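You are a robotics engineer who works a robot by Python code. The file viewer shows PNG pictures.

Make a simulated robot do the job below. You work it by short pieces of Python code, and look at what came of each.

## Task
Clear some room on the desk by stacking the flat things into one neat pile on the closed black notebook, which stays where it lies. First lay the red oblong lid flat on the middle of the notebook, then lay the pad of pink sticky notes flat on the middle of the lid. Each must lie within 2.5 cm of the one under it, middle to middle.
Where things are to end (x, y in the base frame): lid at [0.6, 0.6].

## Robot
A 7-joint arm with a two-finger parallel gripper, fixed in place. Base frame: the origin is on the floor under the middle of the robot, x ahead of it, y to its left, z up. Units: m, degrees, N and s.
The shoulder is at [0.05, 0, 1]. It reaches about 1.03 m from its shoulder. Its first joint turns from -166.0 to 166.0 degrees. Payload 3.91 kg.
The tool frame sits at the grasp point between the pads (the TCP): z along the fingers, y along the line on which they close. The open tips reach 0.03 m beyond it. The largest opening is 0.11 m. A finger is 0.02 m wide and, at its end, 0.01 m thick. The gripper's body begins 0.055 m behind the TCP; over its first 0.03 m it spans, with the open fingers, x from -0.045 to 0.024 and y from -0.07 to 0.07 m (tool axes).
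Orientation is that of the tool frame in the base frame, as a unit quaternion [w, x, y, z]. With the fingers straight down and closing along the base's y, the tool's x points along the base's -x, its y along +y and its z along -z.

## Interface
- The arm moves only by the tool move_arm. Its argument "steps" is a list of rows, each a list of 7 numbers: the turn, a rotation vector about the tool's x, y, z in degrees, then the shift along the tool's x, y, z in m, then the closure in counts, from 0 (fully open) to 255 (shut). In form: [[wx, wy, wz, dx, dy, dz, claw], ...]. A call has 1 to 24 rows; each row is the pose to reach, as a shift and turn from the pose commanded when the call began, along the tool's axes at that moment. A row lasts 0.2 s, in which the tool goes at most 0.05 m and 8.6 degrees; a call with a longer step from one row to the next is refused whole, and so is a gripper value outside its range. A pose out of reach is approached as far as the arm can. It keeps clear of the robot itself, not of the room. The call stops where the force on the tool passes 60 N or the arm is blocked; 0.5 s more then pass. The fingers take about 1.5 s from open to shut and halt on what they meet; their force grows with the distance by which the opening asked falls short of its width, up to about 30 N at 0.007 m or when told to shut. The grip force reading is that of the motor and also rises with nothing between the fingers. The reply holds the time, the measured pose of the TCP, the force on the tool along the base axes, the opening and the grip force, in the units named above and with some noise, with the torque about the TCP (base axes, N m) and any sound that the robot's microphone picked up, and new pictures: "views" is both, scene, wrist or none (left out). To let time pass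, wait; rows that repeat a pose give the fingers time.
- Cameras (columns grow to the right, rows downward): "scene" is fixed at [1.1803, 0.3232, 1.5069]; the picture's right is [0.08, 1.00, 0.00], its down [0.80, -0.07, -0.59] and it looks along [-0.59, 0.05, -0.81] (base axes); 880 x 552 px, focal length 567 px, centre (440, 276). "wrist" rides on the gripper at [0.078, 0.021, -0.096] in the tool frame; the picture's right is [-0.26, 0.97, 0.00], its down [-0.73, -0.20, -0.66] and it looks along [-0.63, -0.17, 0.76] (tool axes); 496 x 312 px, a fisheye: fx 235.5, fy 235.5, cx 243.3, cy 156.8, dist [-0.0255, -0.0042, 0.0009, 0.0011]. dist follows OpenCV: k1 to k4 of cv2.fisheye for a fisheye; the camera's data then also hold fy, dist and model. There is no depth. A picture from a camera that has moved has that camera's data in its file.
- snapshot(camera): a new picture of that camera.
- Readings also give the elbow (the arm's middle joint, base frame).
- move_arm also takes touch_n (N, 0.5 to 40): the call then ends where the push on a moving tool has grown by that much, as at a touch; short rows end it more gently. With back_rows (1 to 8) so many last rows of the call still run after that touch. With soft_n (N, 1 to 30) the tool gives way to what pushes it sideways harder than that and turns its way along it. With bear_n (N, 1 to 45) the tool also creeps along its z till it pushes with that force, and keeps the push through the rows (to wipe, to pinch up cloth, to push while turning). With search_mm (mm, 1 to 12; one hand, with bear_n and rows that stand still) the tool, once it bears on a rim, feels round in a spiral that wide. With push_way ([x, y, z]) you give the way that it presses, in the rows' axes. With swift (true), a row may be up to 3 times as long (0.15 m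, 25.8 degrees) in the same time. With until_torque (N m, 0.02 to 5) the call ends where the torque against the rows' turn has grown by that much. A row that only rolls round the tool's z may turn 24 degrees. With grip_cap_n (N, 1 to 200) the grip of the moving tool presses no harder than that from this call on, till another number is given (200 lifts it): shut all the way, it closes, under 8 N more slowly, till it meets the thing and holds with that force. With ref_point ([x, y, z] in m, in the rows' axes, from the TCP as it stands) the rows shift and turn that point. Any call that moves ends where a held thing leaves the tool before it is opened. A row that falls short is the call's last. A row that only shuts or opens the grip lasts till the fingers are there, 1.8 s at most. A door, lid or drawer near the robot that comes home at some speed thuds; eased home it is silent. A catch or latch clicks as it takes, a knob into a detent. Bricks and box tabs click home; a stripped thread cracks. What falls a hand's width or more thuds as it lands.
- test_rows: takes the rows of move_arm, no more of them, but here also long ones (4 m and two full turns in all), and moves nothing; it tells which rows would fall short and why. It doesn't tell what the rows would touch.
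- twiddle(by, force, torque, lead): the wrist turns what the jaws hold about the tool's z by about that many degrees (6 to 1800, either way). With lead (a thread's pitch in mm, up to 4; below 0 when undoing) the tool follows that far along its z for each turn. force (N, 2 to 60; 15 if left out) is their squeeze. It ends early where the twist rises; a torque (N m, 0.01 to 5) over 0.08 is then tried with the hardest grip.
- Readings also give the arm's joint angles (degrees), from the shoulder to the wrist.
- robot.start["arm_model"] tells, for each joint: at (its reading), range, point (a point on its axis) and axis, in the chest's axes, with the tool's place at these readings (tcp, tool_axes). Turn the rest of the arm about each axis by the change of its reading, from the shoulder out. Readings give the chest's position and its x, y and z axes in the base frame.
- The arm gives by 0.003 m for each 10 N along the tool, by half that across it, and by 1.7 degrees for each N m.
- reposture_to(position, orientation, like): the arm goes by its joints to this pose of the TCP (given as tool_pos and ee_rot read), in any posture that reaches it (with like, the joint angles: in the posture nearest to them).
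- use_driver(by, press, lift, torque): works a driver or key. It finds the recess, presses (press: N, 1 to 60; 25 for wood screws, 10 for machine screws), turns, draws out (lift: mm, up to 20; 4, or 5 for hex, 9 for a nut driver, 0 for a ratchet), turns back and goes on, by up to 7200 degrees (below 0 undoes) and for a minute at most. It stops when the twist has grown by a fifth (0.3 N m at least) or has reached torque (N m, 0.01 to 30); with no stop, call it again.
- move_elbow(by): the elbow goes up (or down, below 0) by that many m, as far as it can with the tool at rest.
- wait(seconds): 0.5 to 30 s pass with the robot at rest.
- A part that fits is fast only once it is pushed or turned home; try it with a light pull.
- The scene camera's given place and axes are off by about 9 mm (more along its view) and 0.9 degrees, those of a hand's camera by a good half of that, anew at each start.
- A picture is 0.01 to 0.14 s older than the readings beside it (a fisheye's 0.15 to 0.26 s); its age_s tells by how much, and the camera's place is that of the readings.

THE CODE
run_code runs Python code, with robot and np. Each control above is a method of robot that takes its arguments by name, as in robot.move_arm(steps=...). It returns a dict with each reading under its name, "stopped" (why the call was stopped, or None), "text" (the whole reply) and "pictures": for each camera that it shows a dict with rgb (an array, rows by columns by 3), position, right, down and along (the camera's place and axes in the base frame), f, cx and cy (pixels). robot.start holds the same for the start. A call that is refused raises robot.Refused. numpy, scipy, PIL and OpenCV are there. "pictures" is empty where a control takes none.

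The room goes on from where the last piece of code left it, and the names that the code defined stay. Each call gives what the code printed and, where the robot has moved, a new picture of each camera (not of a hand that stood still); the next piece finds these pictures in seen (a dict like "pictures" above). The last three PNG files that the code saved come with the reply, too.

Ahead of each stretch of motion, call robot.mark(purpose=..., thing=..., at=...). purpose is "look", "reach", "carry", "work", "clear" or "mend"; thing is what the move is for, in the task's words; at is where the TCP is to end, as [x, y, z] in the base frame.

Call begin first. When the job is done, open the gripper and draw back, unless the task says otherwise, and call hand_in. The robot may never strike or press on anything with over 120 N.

Request:
begin()

```text
The code runs in /workdir/runs/start0.
time_s: 0.0
tool_pos: [0.4487, 0.3398, 1.0435]
ee_rot: [0.0, -0.001, 1.0, 0.0]
wrist_force: [0.1, 0.1, 0.0]
torque: [-0.03, -0.02, -0.02]
width: 0.1098
grasp_force: 0.0
joint angles: [-40.5, 15.3, 0.1, 101.7, 0.0, 63.0, 40.6]
elbow: [0.1618, 0.0976, 1.3941]
chest position: [0.0002, 0.0002, 1.0005]
chest axes: [[1.0, 0.0004, 0.0], [-0.0004, 1.0, -0.0001], [0.0, 0.0001, 1.0]]
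at 0 s; pictures: scene, wrist
```

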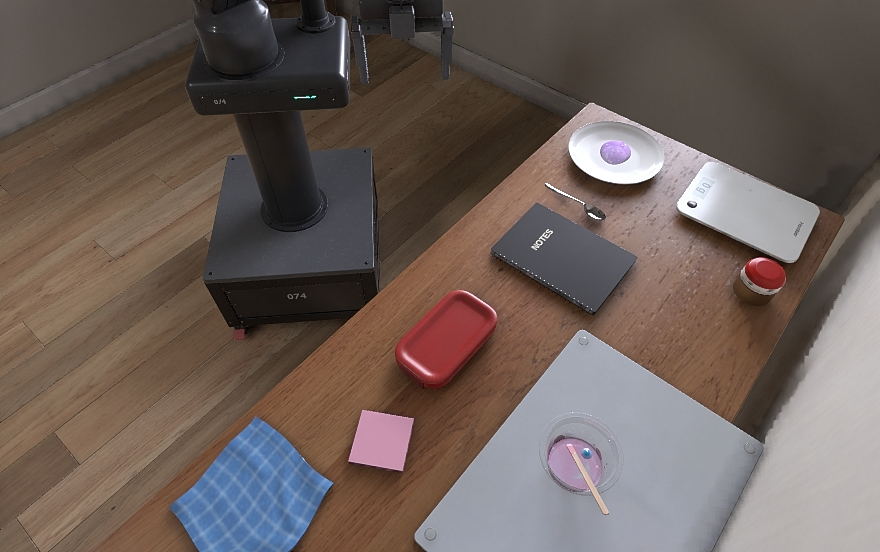

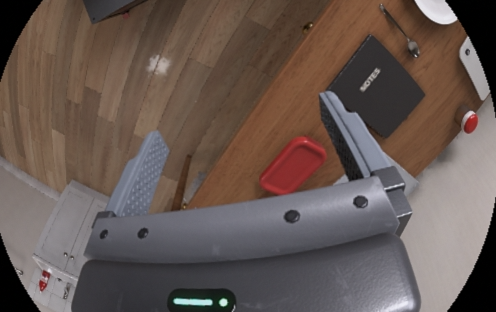

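```python
import cv2
from PIL import Image
s=robot.start
print({k:v for k,v in s.items() if k not in('pictures','text')})
for n,p in s['pictures'].items():
    print(n,{k:v for k,v in p.items() if k!='rgb'})
S0=s['pictures']['scene'];W0=s['pictures']['wrist']
def crop(p,box,k,name):
    im=Image.fromarray(p['rgb']).crop(box); im=im.resize((im.width*k,im.height*k),Image.BICUBIC); im.save(name)
crop(S0,(330,270,530,490),5,'a.png')
crop(S0,(470,180,660,330),6,'b.png')
crop(W0,(240,20,450,210),5,'c.png')
```

```text
{'stopped': None, 'time_s': 0.0, 'tool_pos': [0.4487, 0.3398, 1.0435], 'ee_rot': [0.0, -0.001, 1.0, 0.0], 'wrist_force': [0.1, 0.1, 0.0], 'torque': [-0.03, -0.02, -0.02], 'width': 0.1098, 'grasp_force': 0.0, 'joint angles': [-40.5, 15.3, 0.1, 101.7, 0.0, 63.0, 40.6], 'elbow': [0.1618, 0.0976, 1.3941], 'chest position': [0.0002, 0.0002, 1.0005], 'chest axes': [[1.0, 0.0004, 0.0], [-0.0004, 1.0, -0.0001], [0.0, 0.0001, 1.0]], 'arm_model': {'at': [-40.51, 15.31, 0.07, 101.66, -0.01, 63.0, 40.55], 'range': [[-164.0, 164.0], [-84.0, 118.0], [-147.0, 147.0], [2.0, 147.0], [-164.0, 164.0], [-115.0, 115.0], [-172.0, 172.0]], 'point': [[0.05, -0.0001, -0.1798], [0.05, -0.0001, 0.0002], [0.0752, 0.0215, 0.1218], [0.1633, 0.0968, 0.3949], [0.2635, 0.1827, 0.3721], [0.4476, 0.3404, 0.2488], [0.4477, 0.3404, 0.1788]], 'axis': [[0.0, 0.0001, -1.0], [-0.6496, 0.7602, 0.0], [0.2007, 0.1715, 0.9645], [-0.6505, 0.7595, 0.0003], [0.6768, 0.5798, -0.4535], [-0.6506, 0.7595, 0.0001], [0.0003, 0.0004, -1.0]], 'slides': [False, False, False, False, False, False, False], 'tcp': [0.4477, 0.3405, 0.0438], 'tool_axes': [[-1.0, -0.0005, -0.0003], [-0.0005, 1.0, 0.0004], [0.0003, 0.0004, -1.0]]}}
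scene {'position': array([1.1803, 0.3232, 1.5069]), 'right': array([0.083 , 0.9966, 0.    ]), 'down': array([ 0.804 , -0.067 , -0.5908]), 'along': array([-0.5887,  0.049 , -0.8068]), 'f': 566.8, 'cx': 440.0, 'cy': 276.0, 'age_s': 0.038}
wrist {'position': array([0.37  , 0.3617, 1.1384]), 'right': array([2.573e-01, 9.663e-01, 3.000e-04]), 'down': array([ 0.7303, -0.1947,  0.6548]), 'along': array([ 0.6329, -0.1682, -0.7558]), 'f': 235.5, 'cx': 243.3, 'cy': 156.8, 'fy': 235.5, 'dist': array([-0.0255, -0.0042,  0.0009,  0.0011]), 'model': 'fisheye', 'age_s': 0.239}
at 0 s; pictures: a.png, b.png, c.png
```

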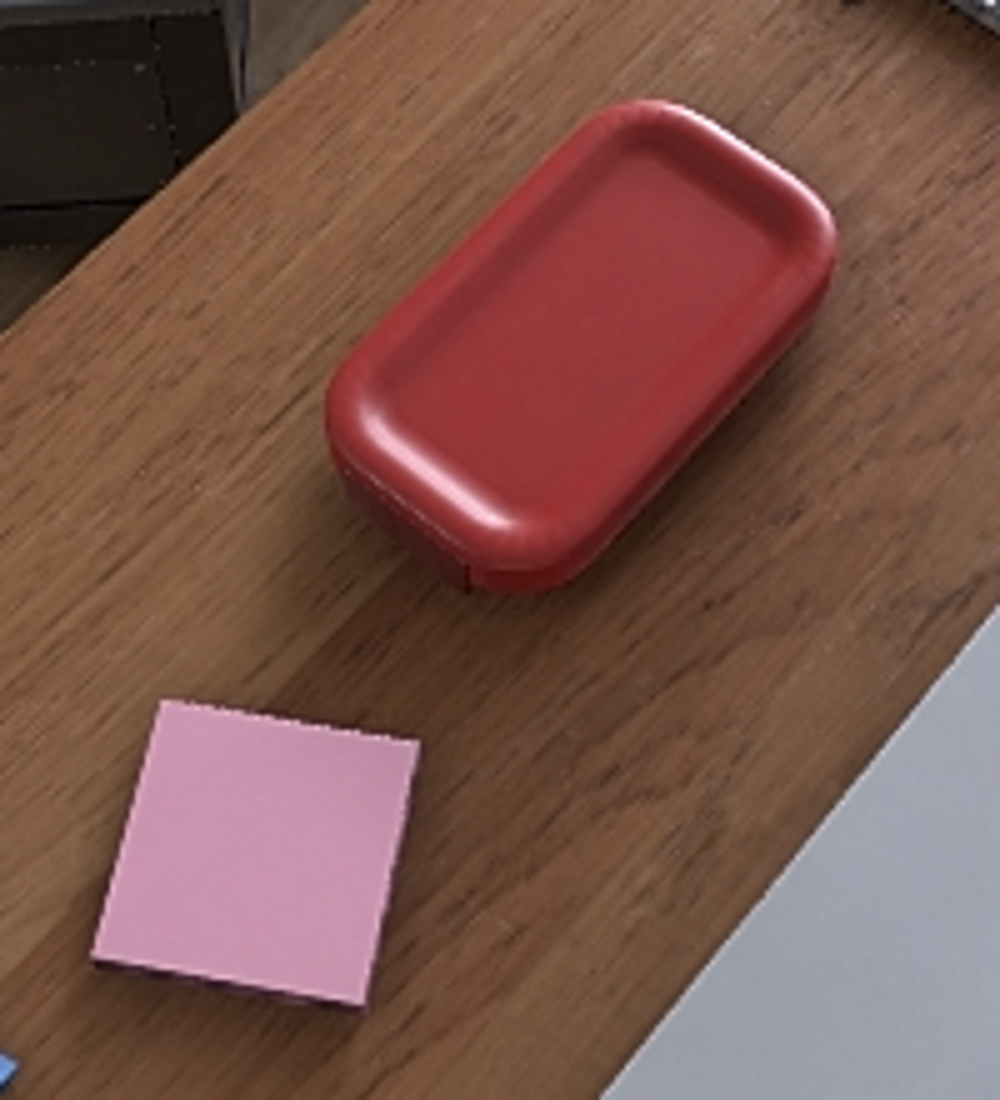

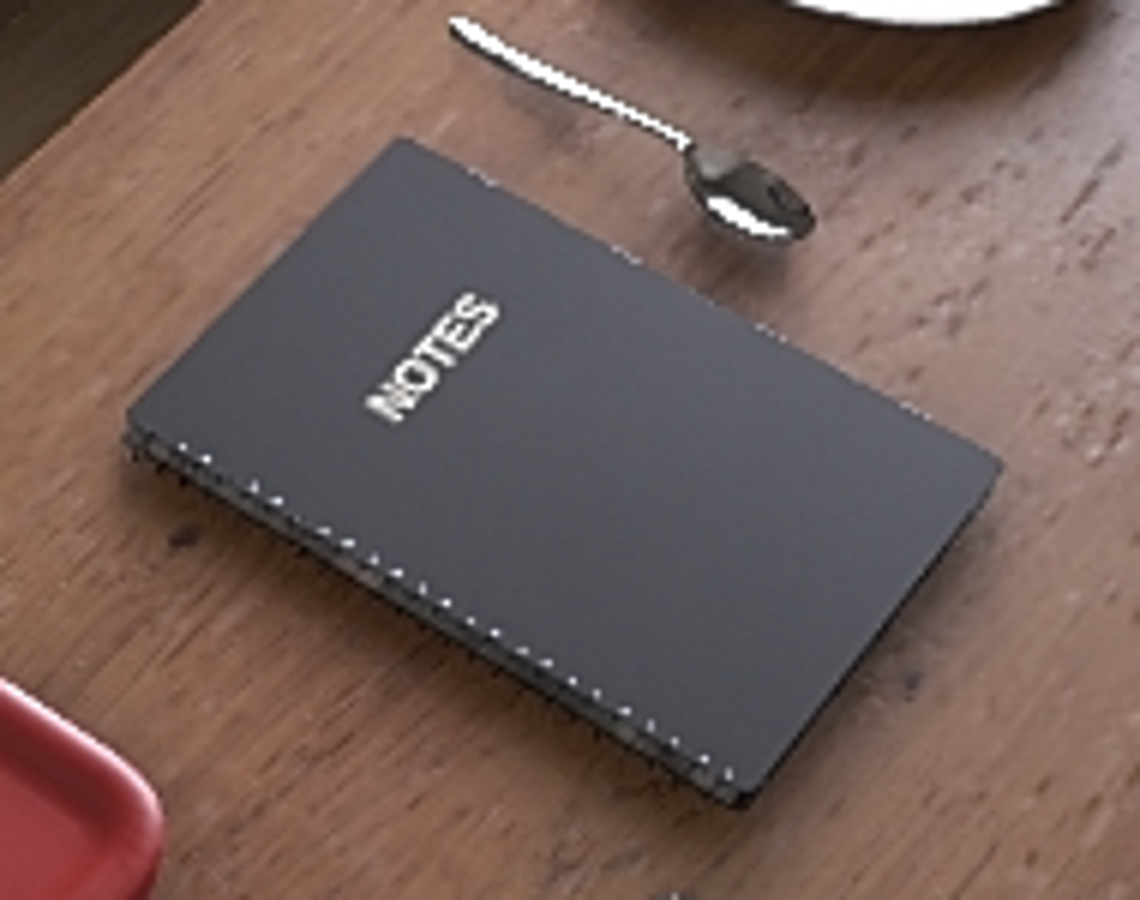

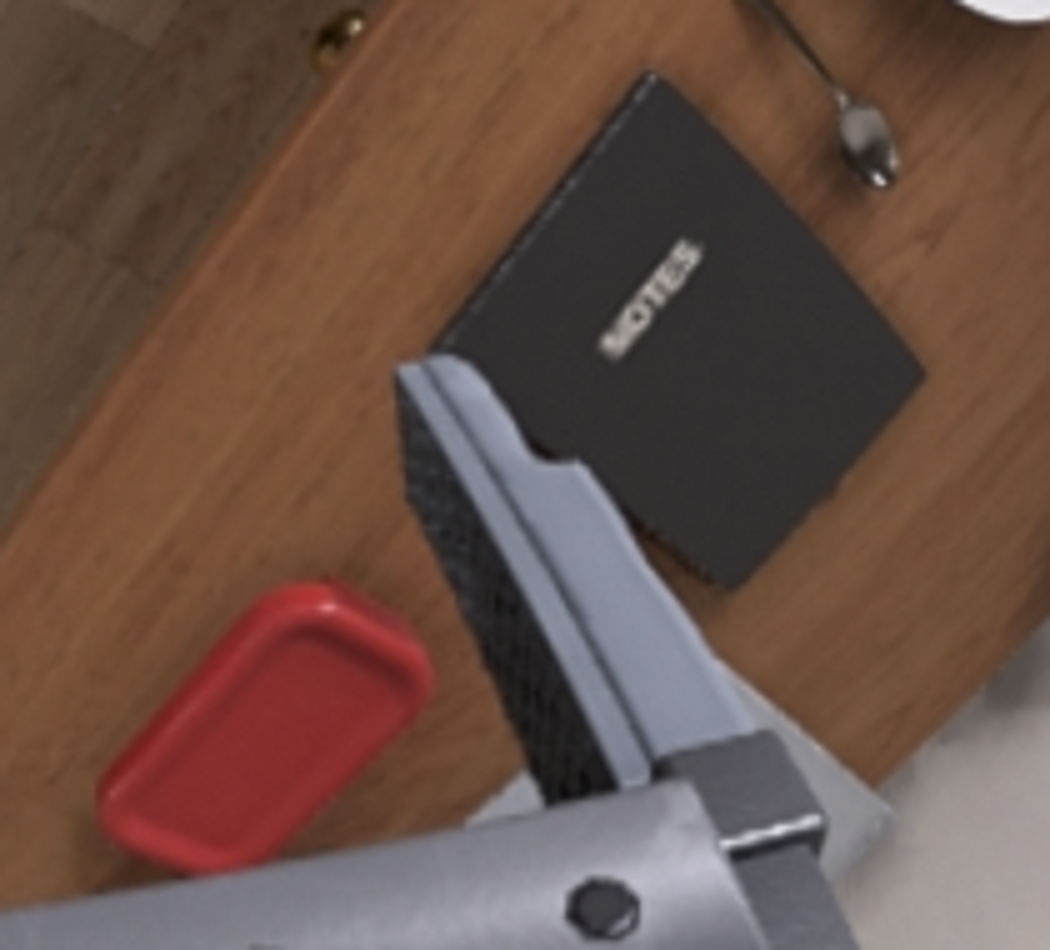

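```python
def ray(p,u,v):
    if p.get('model')=='fisheye':
        K=np.array([[p['f'],0,p['cx']],[0,p['fy'],p['cy']],[0,0,1.]])
        x,y=cv2.fisheye.undistortPoints(np.array([[[u,v]]],float),K,np.array(p['dist'],float))[0,0]
    else:
        x=(u-p['cx'])/p['f'];y=(v-p['cy'])/p['f']
    d=p['right']*x+p['down']*y+p['along']
    return np.array(p['position']),d/np.linalg.norm(d)
def onz(p,u,v,z):
    o,d=ray(p,u,v);return o+d*(z-o[2])/d[2]
def tri(*obs):
    A=np.zeros((3,3));b=np.zeros(3);R=[]
    for p,u,v in obs:
        o,d=ray(p,u,v);M=np.eye(3)-np.outer(d,d);A+=M;b+=M@o;R.append((o,M))
    X=np.linalg.solve(A,b)
    return X.round(4),[round(float(np.linalg.norm(M@(X-o))),4) for o,M in R]
def proj(p,X):
    X=np.atleast_2d(X)-p['position']
    c=np.stack([X@p['right'],X@p['down'],X@p['along']],1)
    if p.get('model')=='fisheye':
        r=np.hypot(c[:,0],c[:,1]);th=np.arctan2(r,c[:,2]);k=p['dist']
        td=th*(1+k[0]*th**2+k[1]*th**4+k[2]*th**6+k[3]*th**8)
        return np.stack([p['cx']+p['f']*td*c[:,0]/r,p['cy']+p['fy']*td*c[:,1]/r],1)
    return np.stack([p['cx']+p['f']*c[:,0]/c[:,2],p['cy']+p['f']*c[:,1]/c[:,2]],1)
sb=lambda u,v:(S0,470+u/6,180+v/6)
sa=lambda u,v:(S0,330+u/5,270+v/5)
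wc=lambda u,v:(W0,240+u/5,20+v/5)
print(tri(sb(402,137),wc(652,70)))
print(tri(sb(1003,463),wc(927,374)))
print(tri(sb(750,795),wc(735,592)))
print(tri(sb(433,357),wc(650,298)))
print('spoon',tri(sb(750,195),wc(868,142)))
print('lid',tri(sa(583,335),wc(265,735)))
print('jar',tri((S0,764,272),(W0,473,123)))
for z in (.72,.74,.76,.78):
    N=np.array([onz(*sb(*q),z) for q in [(402,137),(1003,463),(750,795),(125,415)]])
    P=np.array([onz(*sa(*q),z) for q in [(162,700),(420,741),(364,1004),(93,958)]])
    print(z,N.mean(0).round(4),np.linalg.norm(N-np.roll(N,1,0),axis=1).round(4),P.mean(0).round(4),np.linalg.norm(P-np.roll(P,1,0),axis=1).round(4))
```

```text
(array([0.4761, 0.5625, 0.7501]), [0.0028, 0.0028])
(array([0.618 , 0.7073, 0.756 ]), [0.0042, 0.0042])
(array([0.7213, 0.6093, 0.7553]), [0.0037, 0.0037])
(array([0.566, 0.555, 0.754]), [0.0036, 0.0036])
spoon (array([0.5088, 0.6629, 0.7524]), [0.0043, 0.0043])
lid (array([0.7481, 0.3735, 0.7565]), [0.0043, 0.0043])
jar (array([0.6925, 0.8775, 0.7993]), [0.0072, 0.0072])
0.72 [0.5749 0.5937 0.72  ] [0.1469 0.2095 0.1483 0.2116] [0.886 0.265 0.72 ] [0.0768 0.0771 0.0769 0.0768]
0.74 [0.5903 0.5868 0.74  ] [0.1431 0.2042 0.1445 0.2062] [0.8935 0.2665 0.74  ] [0.0748 0.0751 0.0749 0.0748]
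0.76 [0.6057 0.58   0.76  ] [0.1394 0.1989 0.1408 0.2009] [0.901  0.2679 0.76  ] [0.0729 0.0732 0.073  0.0729]
0.78 [0.621  0.5731 0.78  ] [0.1357 0.1936 0.137  0.1955] [0.9085 0.2694 0.78  ] [0.0709 0.0712 0.071  0.0709]
at 0 s; pictures: none, as the robot has not moved
```

```python
def ortho(p,z,c,half=0.12,res=0.00025,grid=True):
    n=int(2*half/res)
    # picture: right = +y, down = +x
    g=(np.arange(n)+.5)*res-half
    X,Y=np.meshgrid(c[0]+g,c[1]+g,indexing='ij')
    uv=proj(p,np.stack([X.ravel(),Y.ravel(),np.full(n*n,z)],1)).reshape(n,n,2).astype(np.float32)
    im=cv2.remap(p['rgb'],uv[...,0]-.5,uv[...,1]-.5,cv2.INTER_CUBIC)
    if grid:
        for ax in (0,1):
            for t in np.arange(np.ceil((c[ax]-half)/.02),np.floor((c[ax]+half)/.02)+1)*.02:
                k=int((t-c[ax]+half)/res)
                ov=im.copy()
                cv2.line(ov,(0,k) if ax==0 else (k,0),(n,k) if ax==0 else (k,n),(0,255,255),1)
                im=cv2.addWeighted(ov,.3,im,.7,0)
                cv2.putText(im,'%.2f'%t,(2,k-2) if ax==0 else (k+2,12),0,.4,(255,255,0),1)
    return im
Image.fromarray(ortho(S0,.76,(.75,.37))).save('a.png')
Image.fromarray(ortho(W0,.76,(.75,.37))).save('b.png')
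Image.fromarray(ortho(S0,.75,(.75,.45),.35,.0007)).save('c.png')
```

```text
at 0 s; pictures: a.png, b.png, c.png
```

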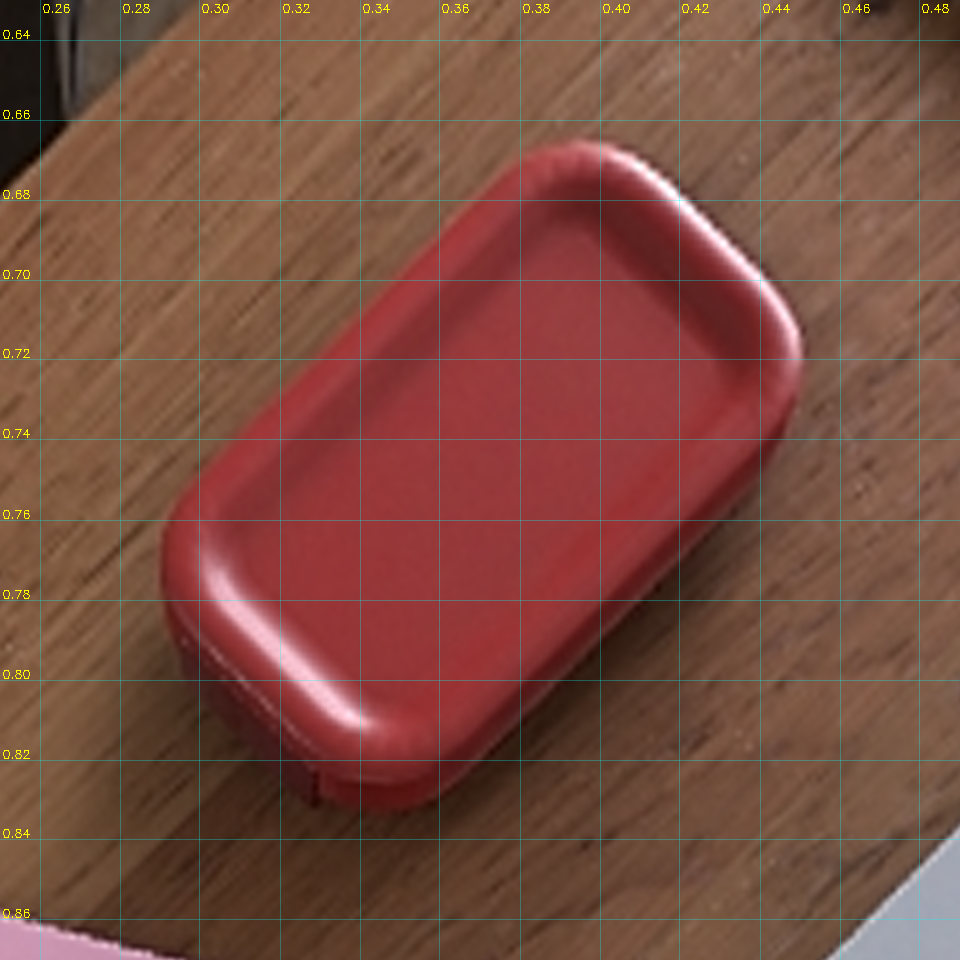

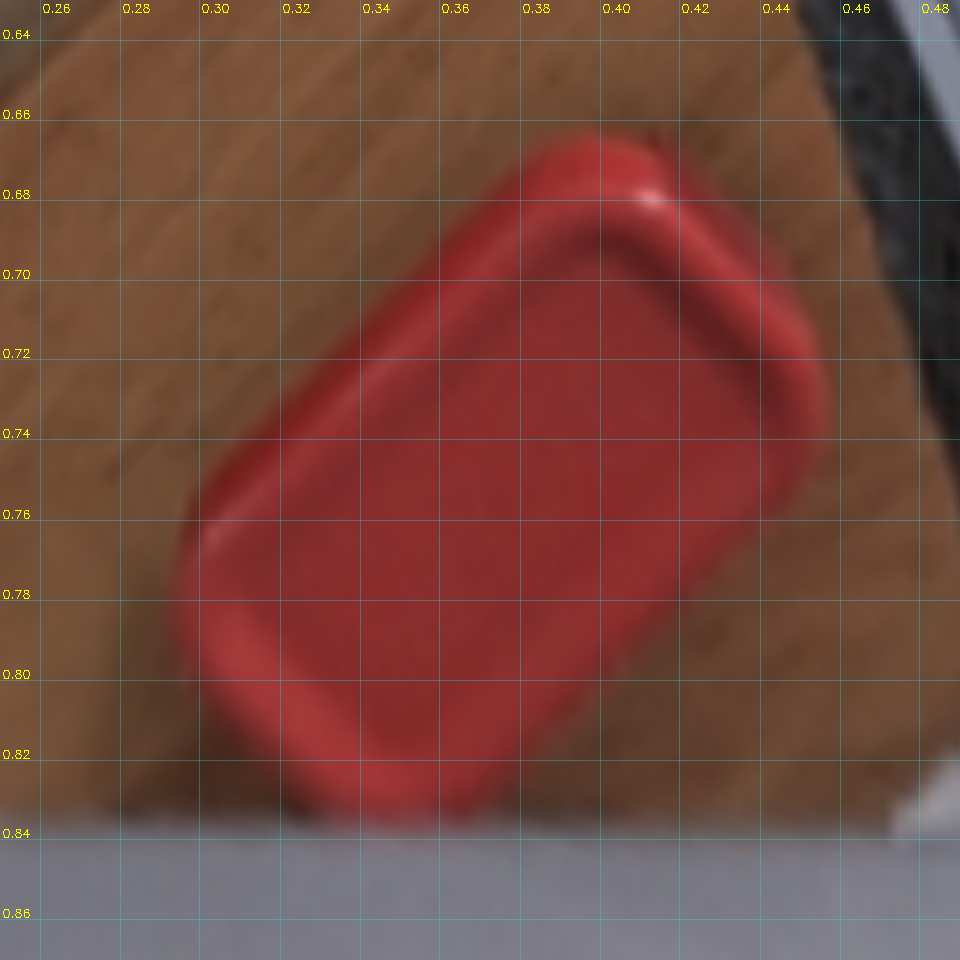

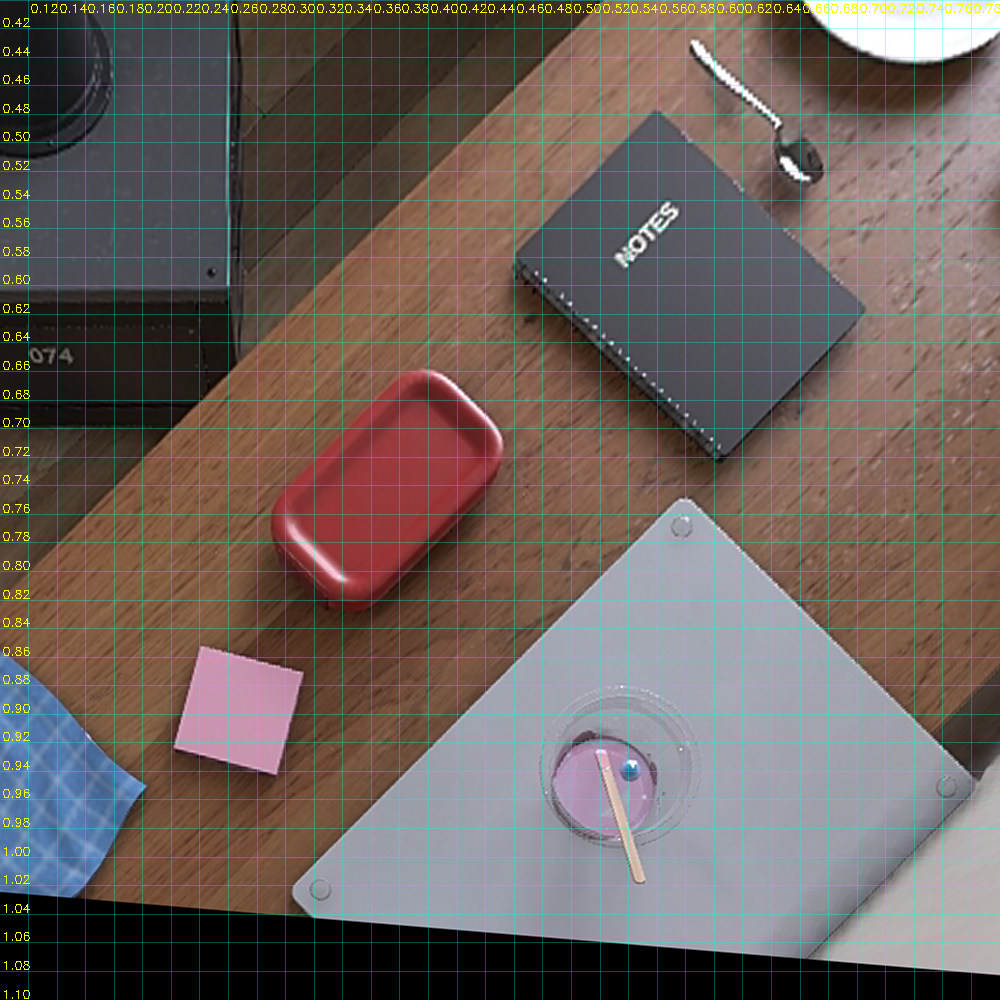

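```python
from scipy.spatial.transform import Rotation as Ro, Slerp
from scipy.interpolate import PchipInterpolator
def q2R(q): return Ro.from_quat([q[1],q[2],q[3],q[0]])
def RR(phi,tilt=0):
    a=np.radians(phi);y=np.array([np.cos(a),np.sin(a),0]);z=np.array([0,0,-1.]);x=np.cross(y,z)
    return Ro.from_matrix(np.stack([x,y,z],1))*Ro.from_euler('y',tilt,degrees=True)
cmd=[np.array(s['tool_pos']),q2R(s['ee_rot'])]
def row(p,R,g):
    return [*(cmd[1].inv()*R).as_rotvec(degrees=True).tolist(),*cmd[1].inv().apply(np.array(p)-cmd[0]).tolist(),float(g)]
print(RR(76,-25).as_matrix().round(2))
print(robot.test_rows(steps=[row((.749,.373,.86),RR(44),0),row((.749,.373,.775),RR(44),0),row((.602,.583,.79),RR(135),0)])['text'])
for t in (0,-15,-20,-25,-30,-35):
    R=RR(76,t);tip=np.array([.898,.27,.745]);p=tip-R.apply([0,0,.03])
    print(t,robot.test_rows(steps=[row(p+[0,0,.06],R,0),row(p,R,0)])['text'])
for y in(-.055,-.065,.055,.065): print(proj(S0,cmd[0]+[0,y,-.03]))
crop(S0,(340,0,470,100),8,'a.png')
crop(W0,(0,0,496,312),2,'b.png')
```

```text
[[-0.88  0.24  0.41]
 [ 0.22  0.97 -0.1 ]
 [-0.42 -0.   -0.91]]
every row is in reach
0 would fall short: row 1, 2 (row 1: the arm is stretched; short by 0.084 m and 2.0 degrees; no clear posture reaches the last pose from here)
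-15 would fall short: row 1, 2 (row 1: the arm is stretched; short by 0.02 m and 1.0 degrees; no clear posture reaches the last pose from here; it does with the tool turned by [15.0, -26.0, 5.0] degrees about the base axes)
-20 every row is in reach
-25 every row is in reach
-30 every row is in reach
-35 every row is in reach
[[372.14448935  74.38281496]]
[[365.26888132  74.72280139]]
[[447.24184283  70.66938607]]
[[454.02067063  70.33418524]]
at 0 s; pictures: scene, wrist, a.png, b.png
```

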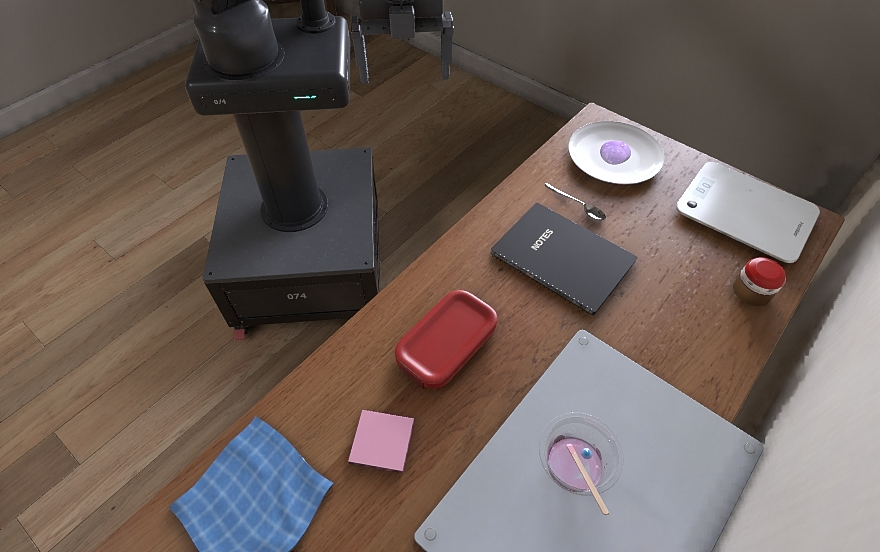

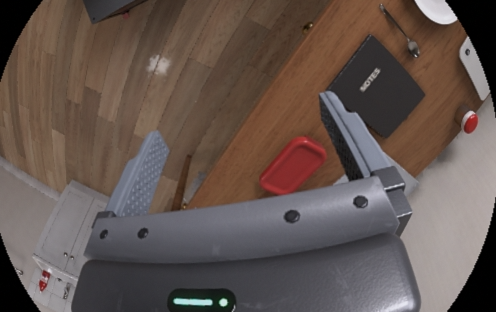

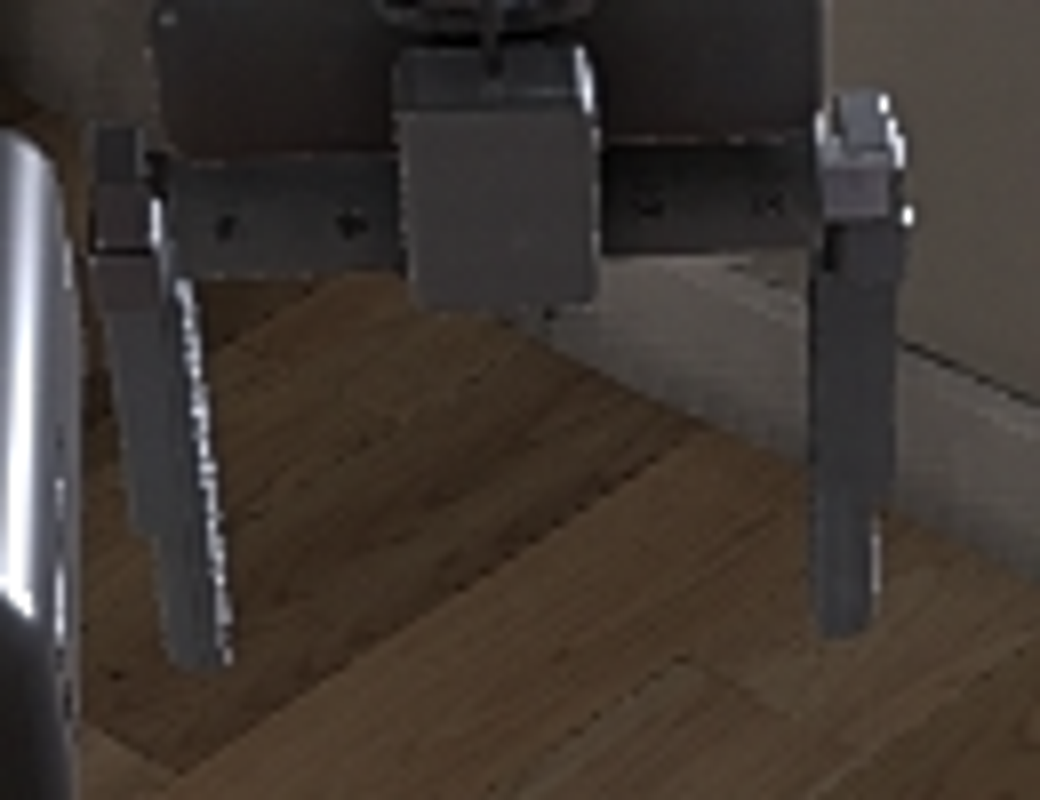

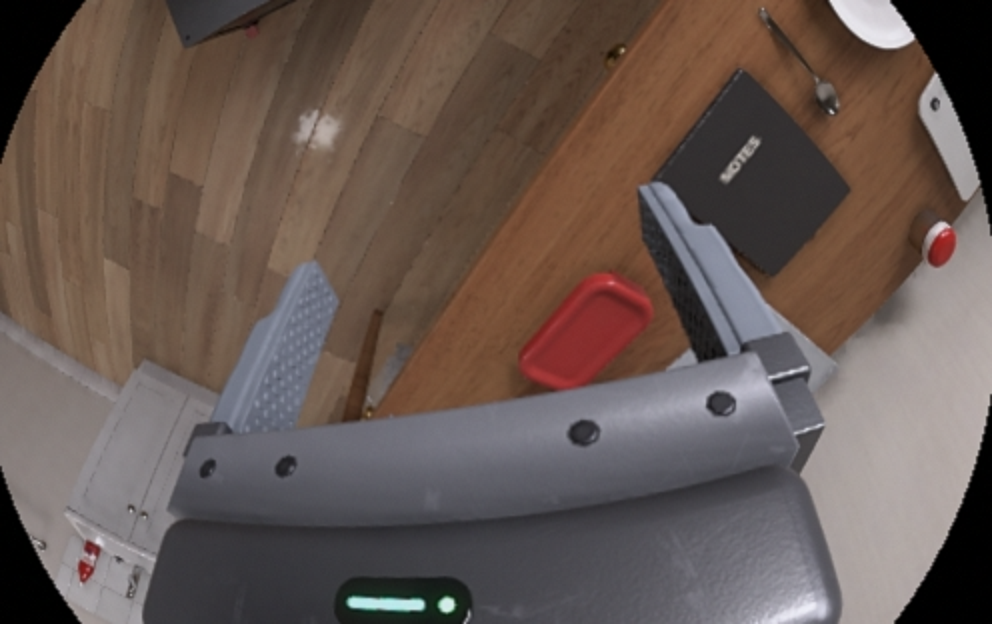

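```python
def plan(wps,g,vmax=.04,wmax=7.,g0=None,nmin=3):
    """smooth eased path through (pos,Rot) waypoints, as rows"""
    P=np.array([cmd[0]]+[w[0] for w in wps],float);Rs=Ro.concatenate([cmd[1]]+[w[1] for w in wps])
    d=np.maximum(np.linalg.norm(np.diff(P,axis=0),axis=1)/vmax,np.degrees((Rs[:-1].inv()*Rs[1:]).magnitude())/wmax)+1e-6
    T=np.r_[0,np.cumsum(d)];f=PchipInterpolator(T,P);sl=Slerp(T,Rs)
    for n in range(max(nmin,int(T[-1])),25):
        k=np.arange(n);v=np.minimum(1,np.minimum(k+1,n-k)/3.);t=np.clip(np.r_[0,np.cumsum(v)/v.sum()*T[-1]],0,T[-1])
        p=f(t);r=sl(t)
        if np.linalg.norm(np.diff(p,axis=0),axis=1).max()<=vmax*1.15 and np.degrees((r[:-1].inv()*r[1:]).magnitude()).max()<=wmax*1.15:break
    gs=np.full(n,g) if g0 is None else np.interp(np.arange(1,n+1)/n,[0,.3,.7,1],[g0,g0,g,g])
    return [row(p[i+1],r[i+1],gs[i]) for i in range(n)]
def show(r): print({k:r[k] for k in r if k not in('pictures','text','chest position','chest axes')})
def go(wps,g,vmax=.04,wmax=7.,g0=None,nmin=3,**kw):
    rows=plan(wps,g,vmax,wmax,g0,nmin)
    r=robot.move_arm(steps=rows,**kw)
    if r['stopped']: cmd[:]=[np.array(r['tool_pos']),q2R(r['ee_rot'])]
    else: cmd[:]=[np.array(wps[-1][0],float),wps[-1][1]]
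    print(len(rows),'rows');show(r);return r
robot.mark(purpose='reach',thing='red oblong lid',at=[.747,.376,.775])
r=go([((.747,.376,.85),RR(44))],0)
```

```text
10 rows
{'stopped': None, 'time_s': 3.1, 'tool_pos': [0.7462, 0.3744, 0.8491], 'ee_rot': [0.002, 0.393, 0.919, 0.0], 'wrist_force': [-0.8, 0.3, 0.2], 'torque': [0.03, -0.01, -0.01], 'width': 0.1098, 'grasp_force': 0.1, 'joint angles': [-31.6, 65.4, -9.3, 42.8, 8.7, 72.1, 71.2], 'elbow': [0.3885, 0.2006, 1.1407], "joints allow a turn about the tool's z of": [110.0, -260.0]}
at 3 s; pictures: scene, wrist
```

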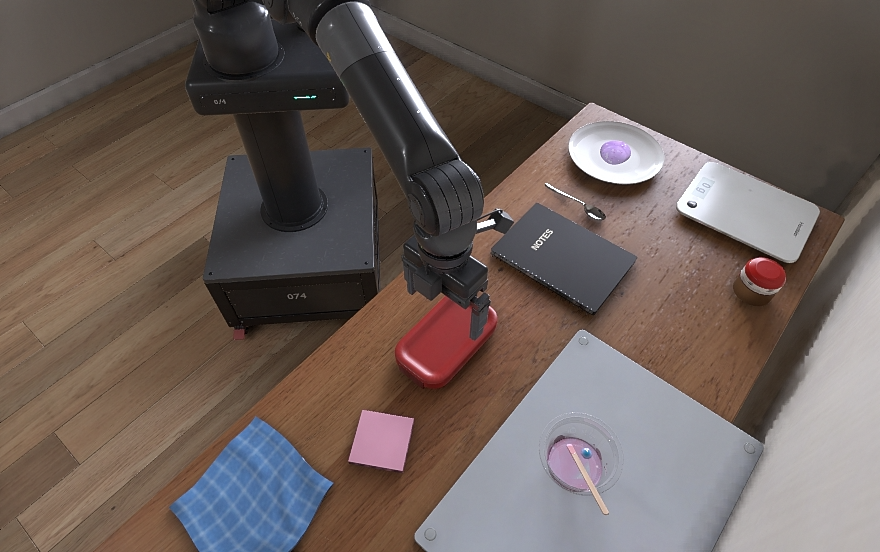

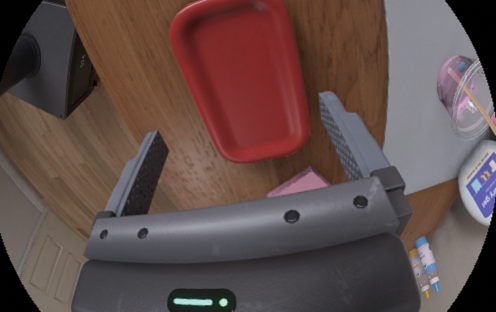

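```python
W1=seen['wrist'];S1=seen['scene'];r1=r
print({k:v for k,v in W1.items() if k!='rgb'})
Image.fromarray(ortho(W1,.76,(.75,.37))).save('a.png')
def fingers(p,r,k,box,name,w=None):
    w=w or r['width'];R=q2R(r['ee_rot']);t=np.array(r['tool_pos'])
    im=Image.fromarray(p['rgb']).crop(box); im=np.array(im.resize((im.width*k,im.height*k),Image.BICUBIC))
    for sg in(-1,1):
        for x in(-.01,.01):
            for y in(w/2,w/2+.01):
                for z in(.03,0):
                    uv=(proj(p,t+R.apply([x,sg*y,z]))[0]-box[:2])*k
                    cv2.circle(im,tuple(int(a) for a in uv),3,(0,255,0) if z else (255,255,0),-1)
    Image.fromarray(im).save(name)
fingers(W1,r,4,(80,0,420,240),'b.png')
fingers(S1,r,7,(380,230,520,400),'c.png')
```

```text
{'position': array([0.7084, 0.4449, 0.9451]), 'right': array([0.8755, 0.4832, 0.0034]), 'down': array([ 0.3622, -0.6609,  0.6573]), 'along': array([ 0.3199, -0.5742, -0.7536]), 'f': 235.5, 'cx': 243.3, 'cy': 156.8, 'fy': 235.5, 'dist': array([-0.0255, -0.0042,  0.0009,  0.0011]), 'model': 'fisheye', 'age_s': 0.237}
at 3 s; pictures: a.png, b.png, c.png
```

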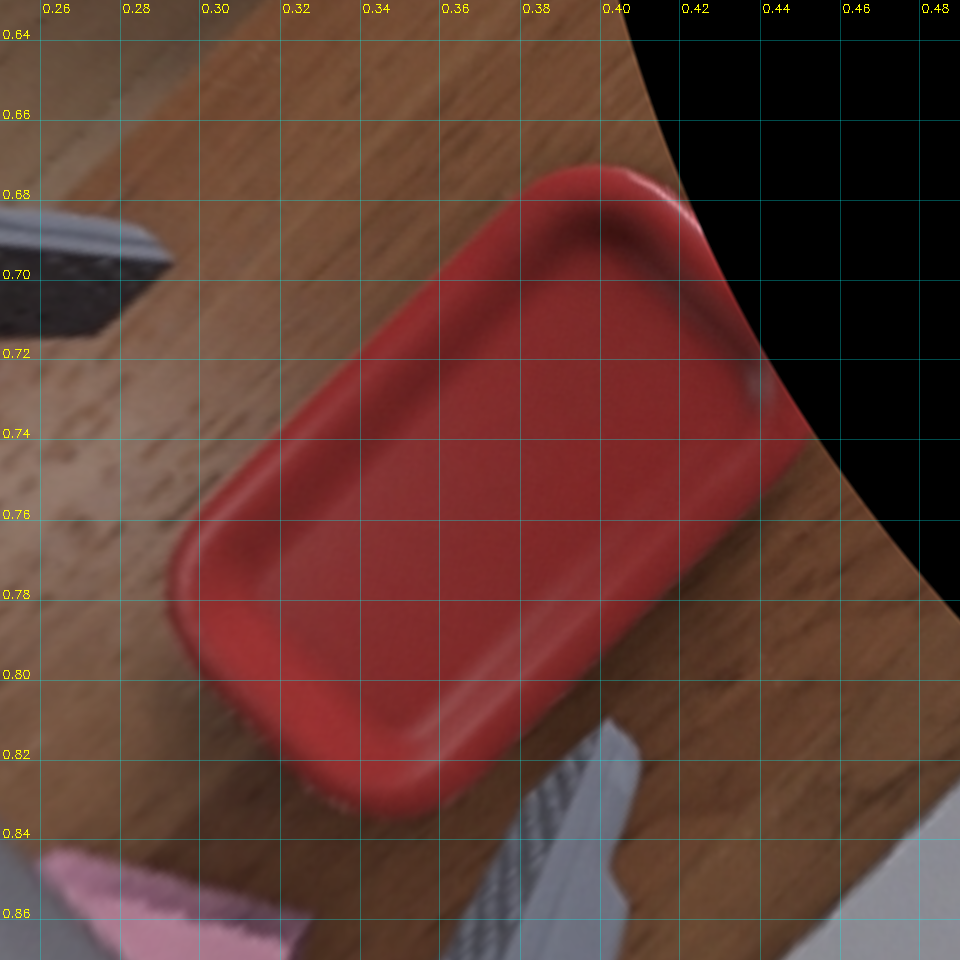

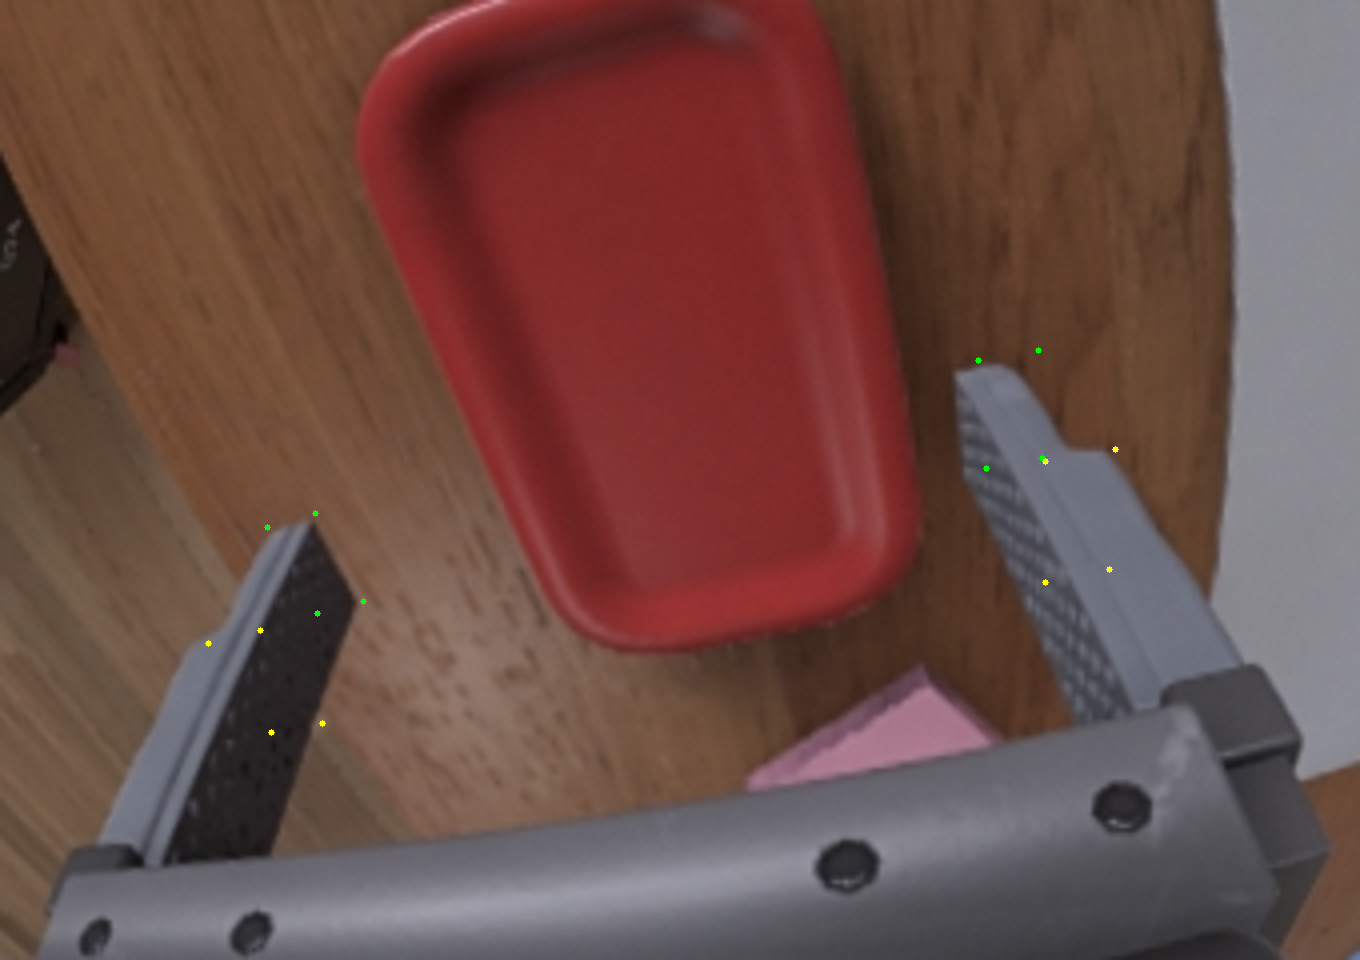

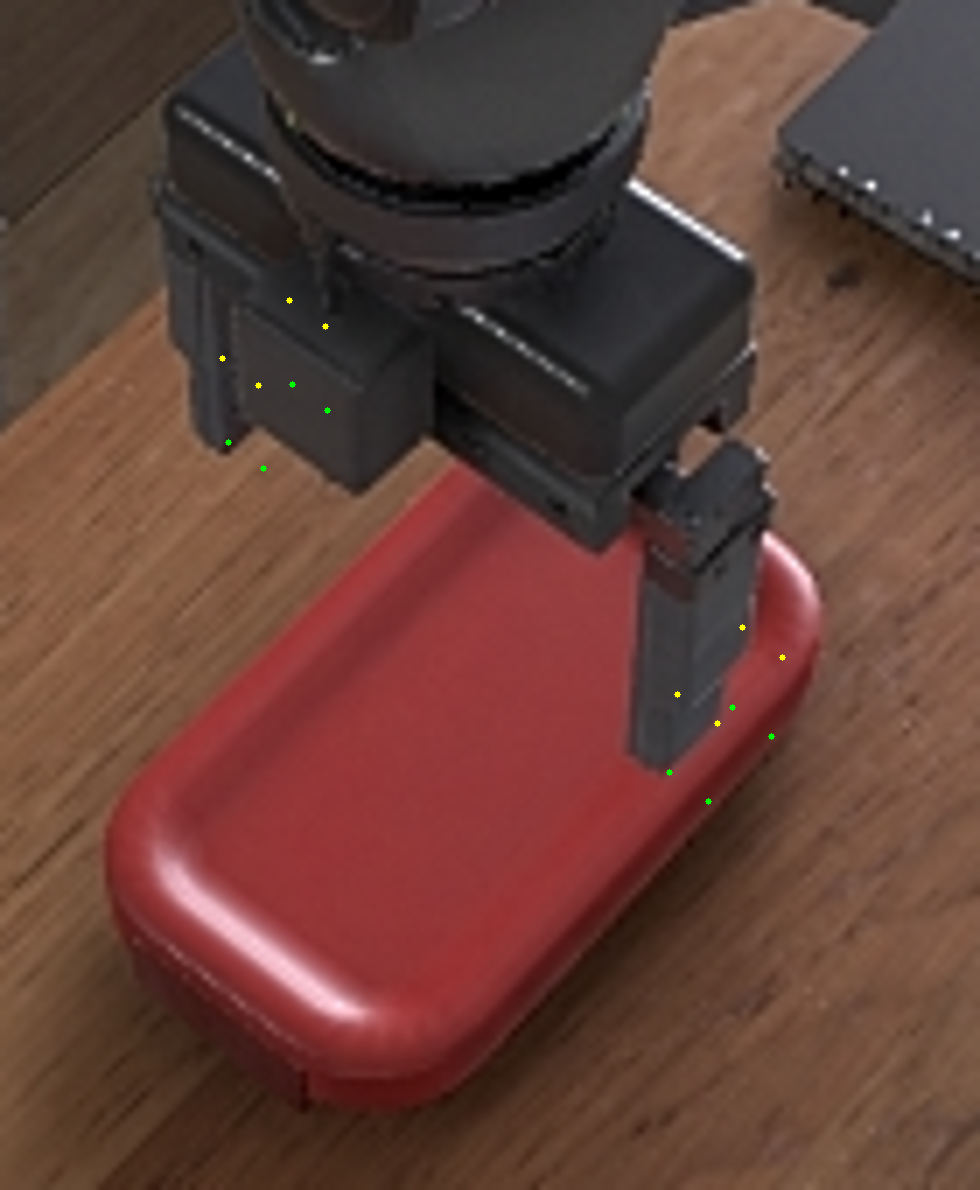

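```python
q=robot.snapshot(camera='wrist');show(q);W1=q['pictures']['wrist'];print(W1['position'])
crop(W1,(255,150,345,210),12,'a.png')
crop(S0,(340,400,425,480),12,'b.png')
A=ortho(W1,.743,(.78,.38),.2,.0005,False);B=ortho(S0,.743,(.78,.38),.2,.0005,False)
Image.fromarray(np.hstack([A,B])).save('c.png')
```

```text
{'stopped': None, 'taken': ''}
[0.7084 0.4449 0.9451]
at 3 s; pictures: a.png, b.png, c.png
```

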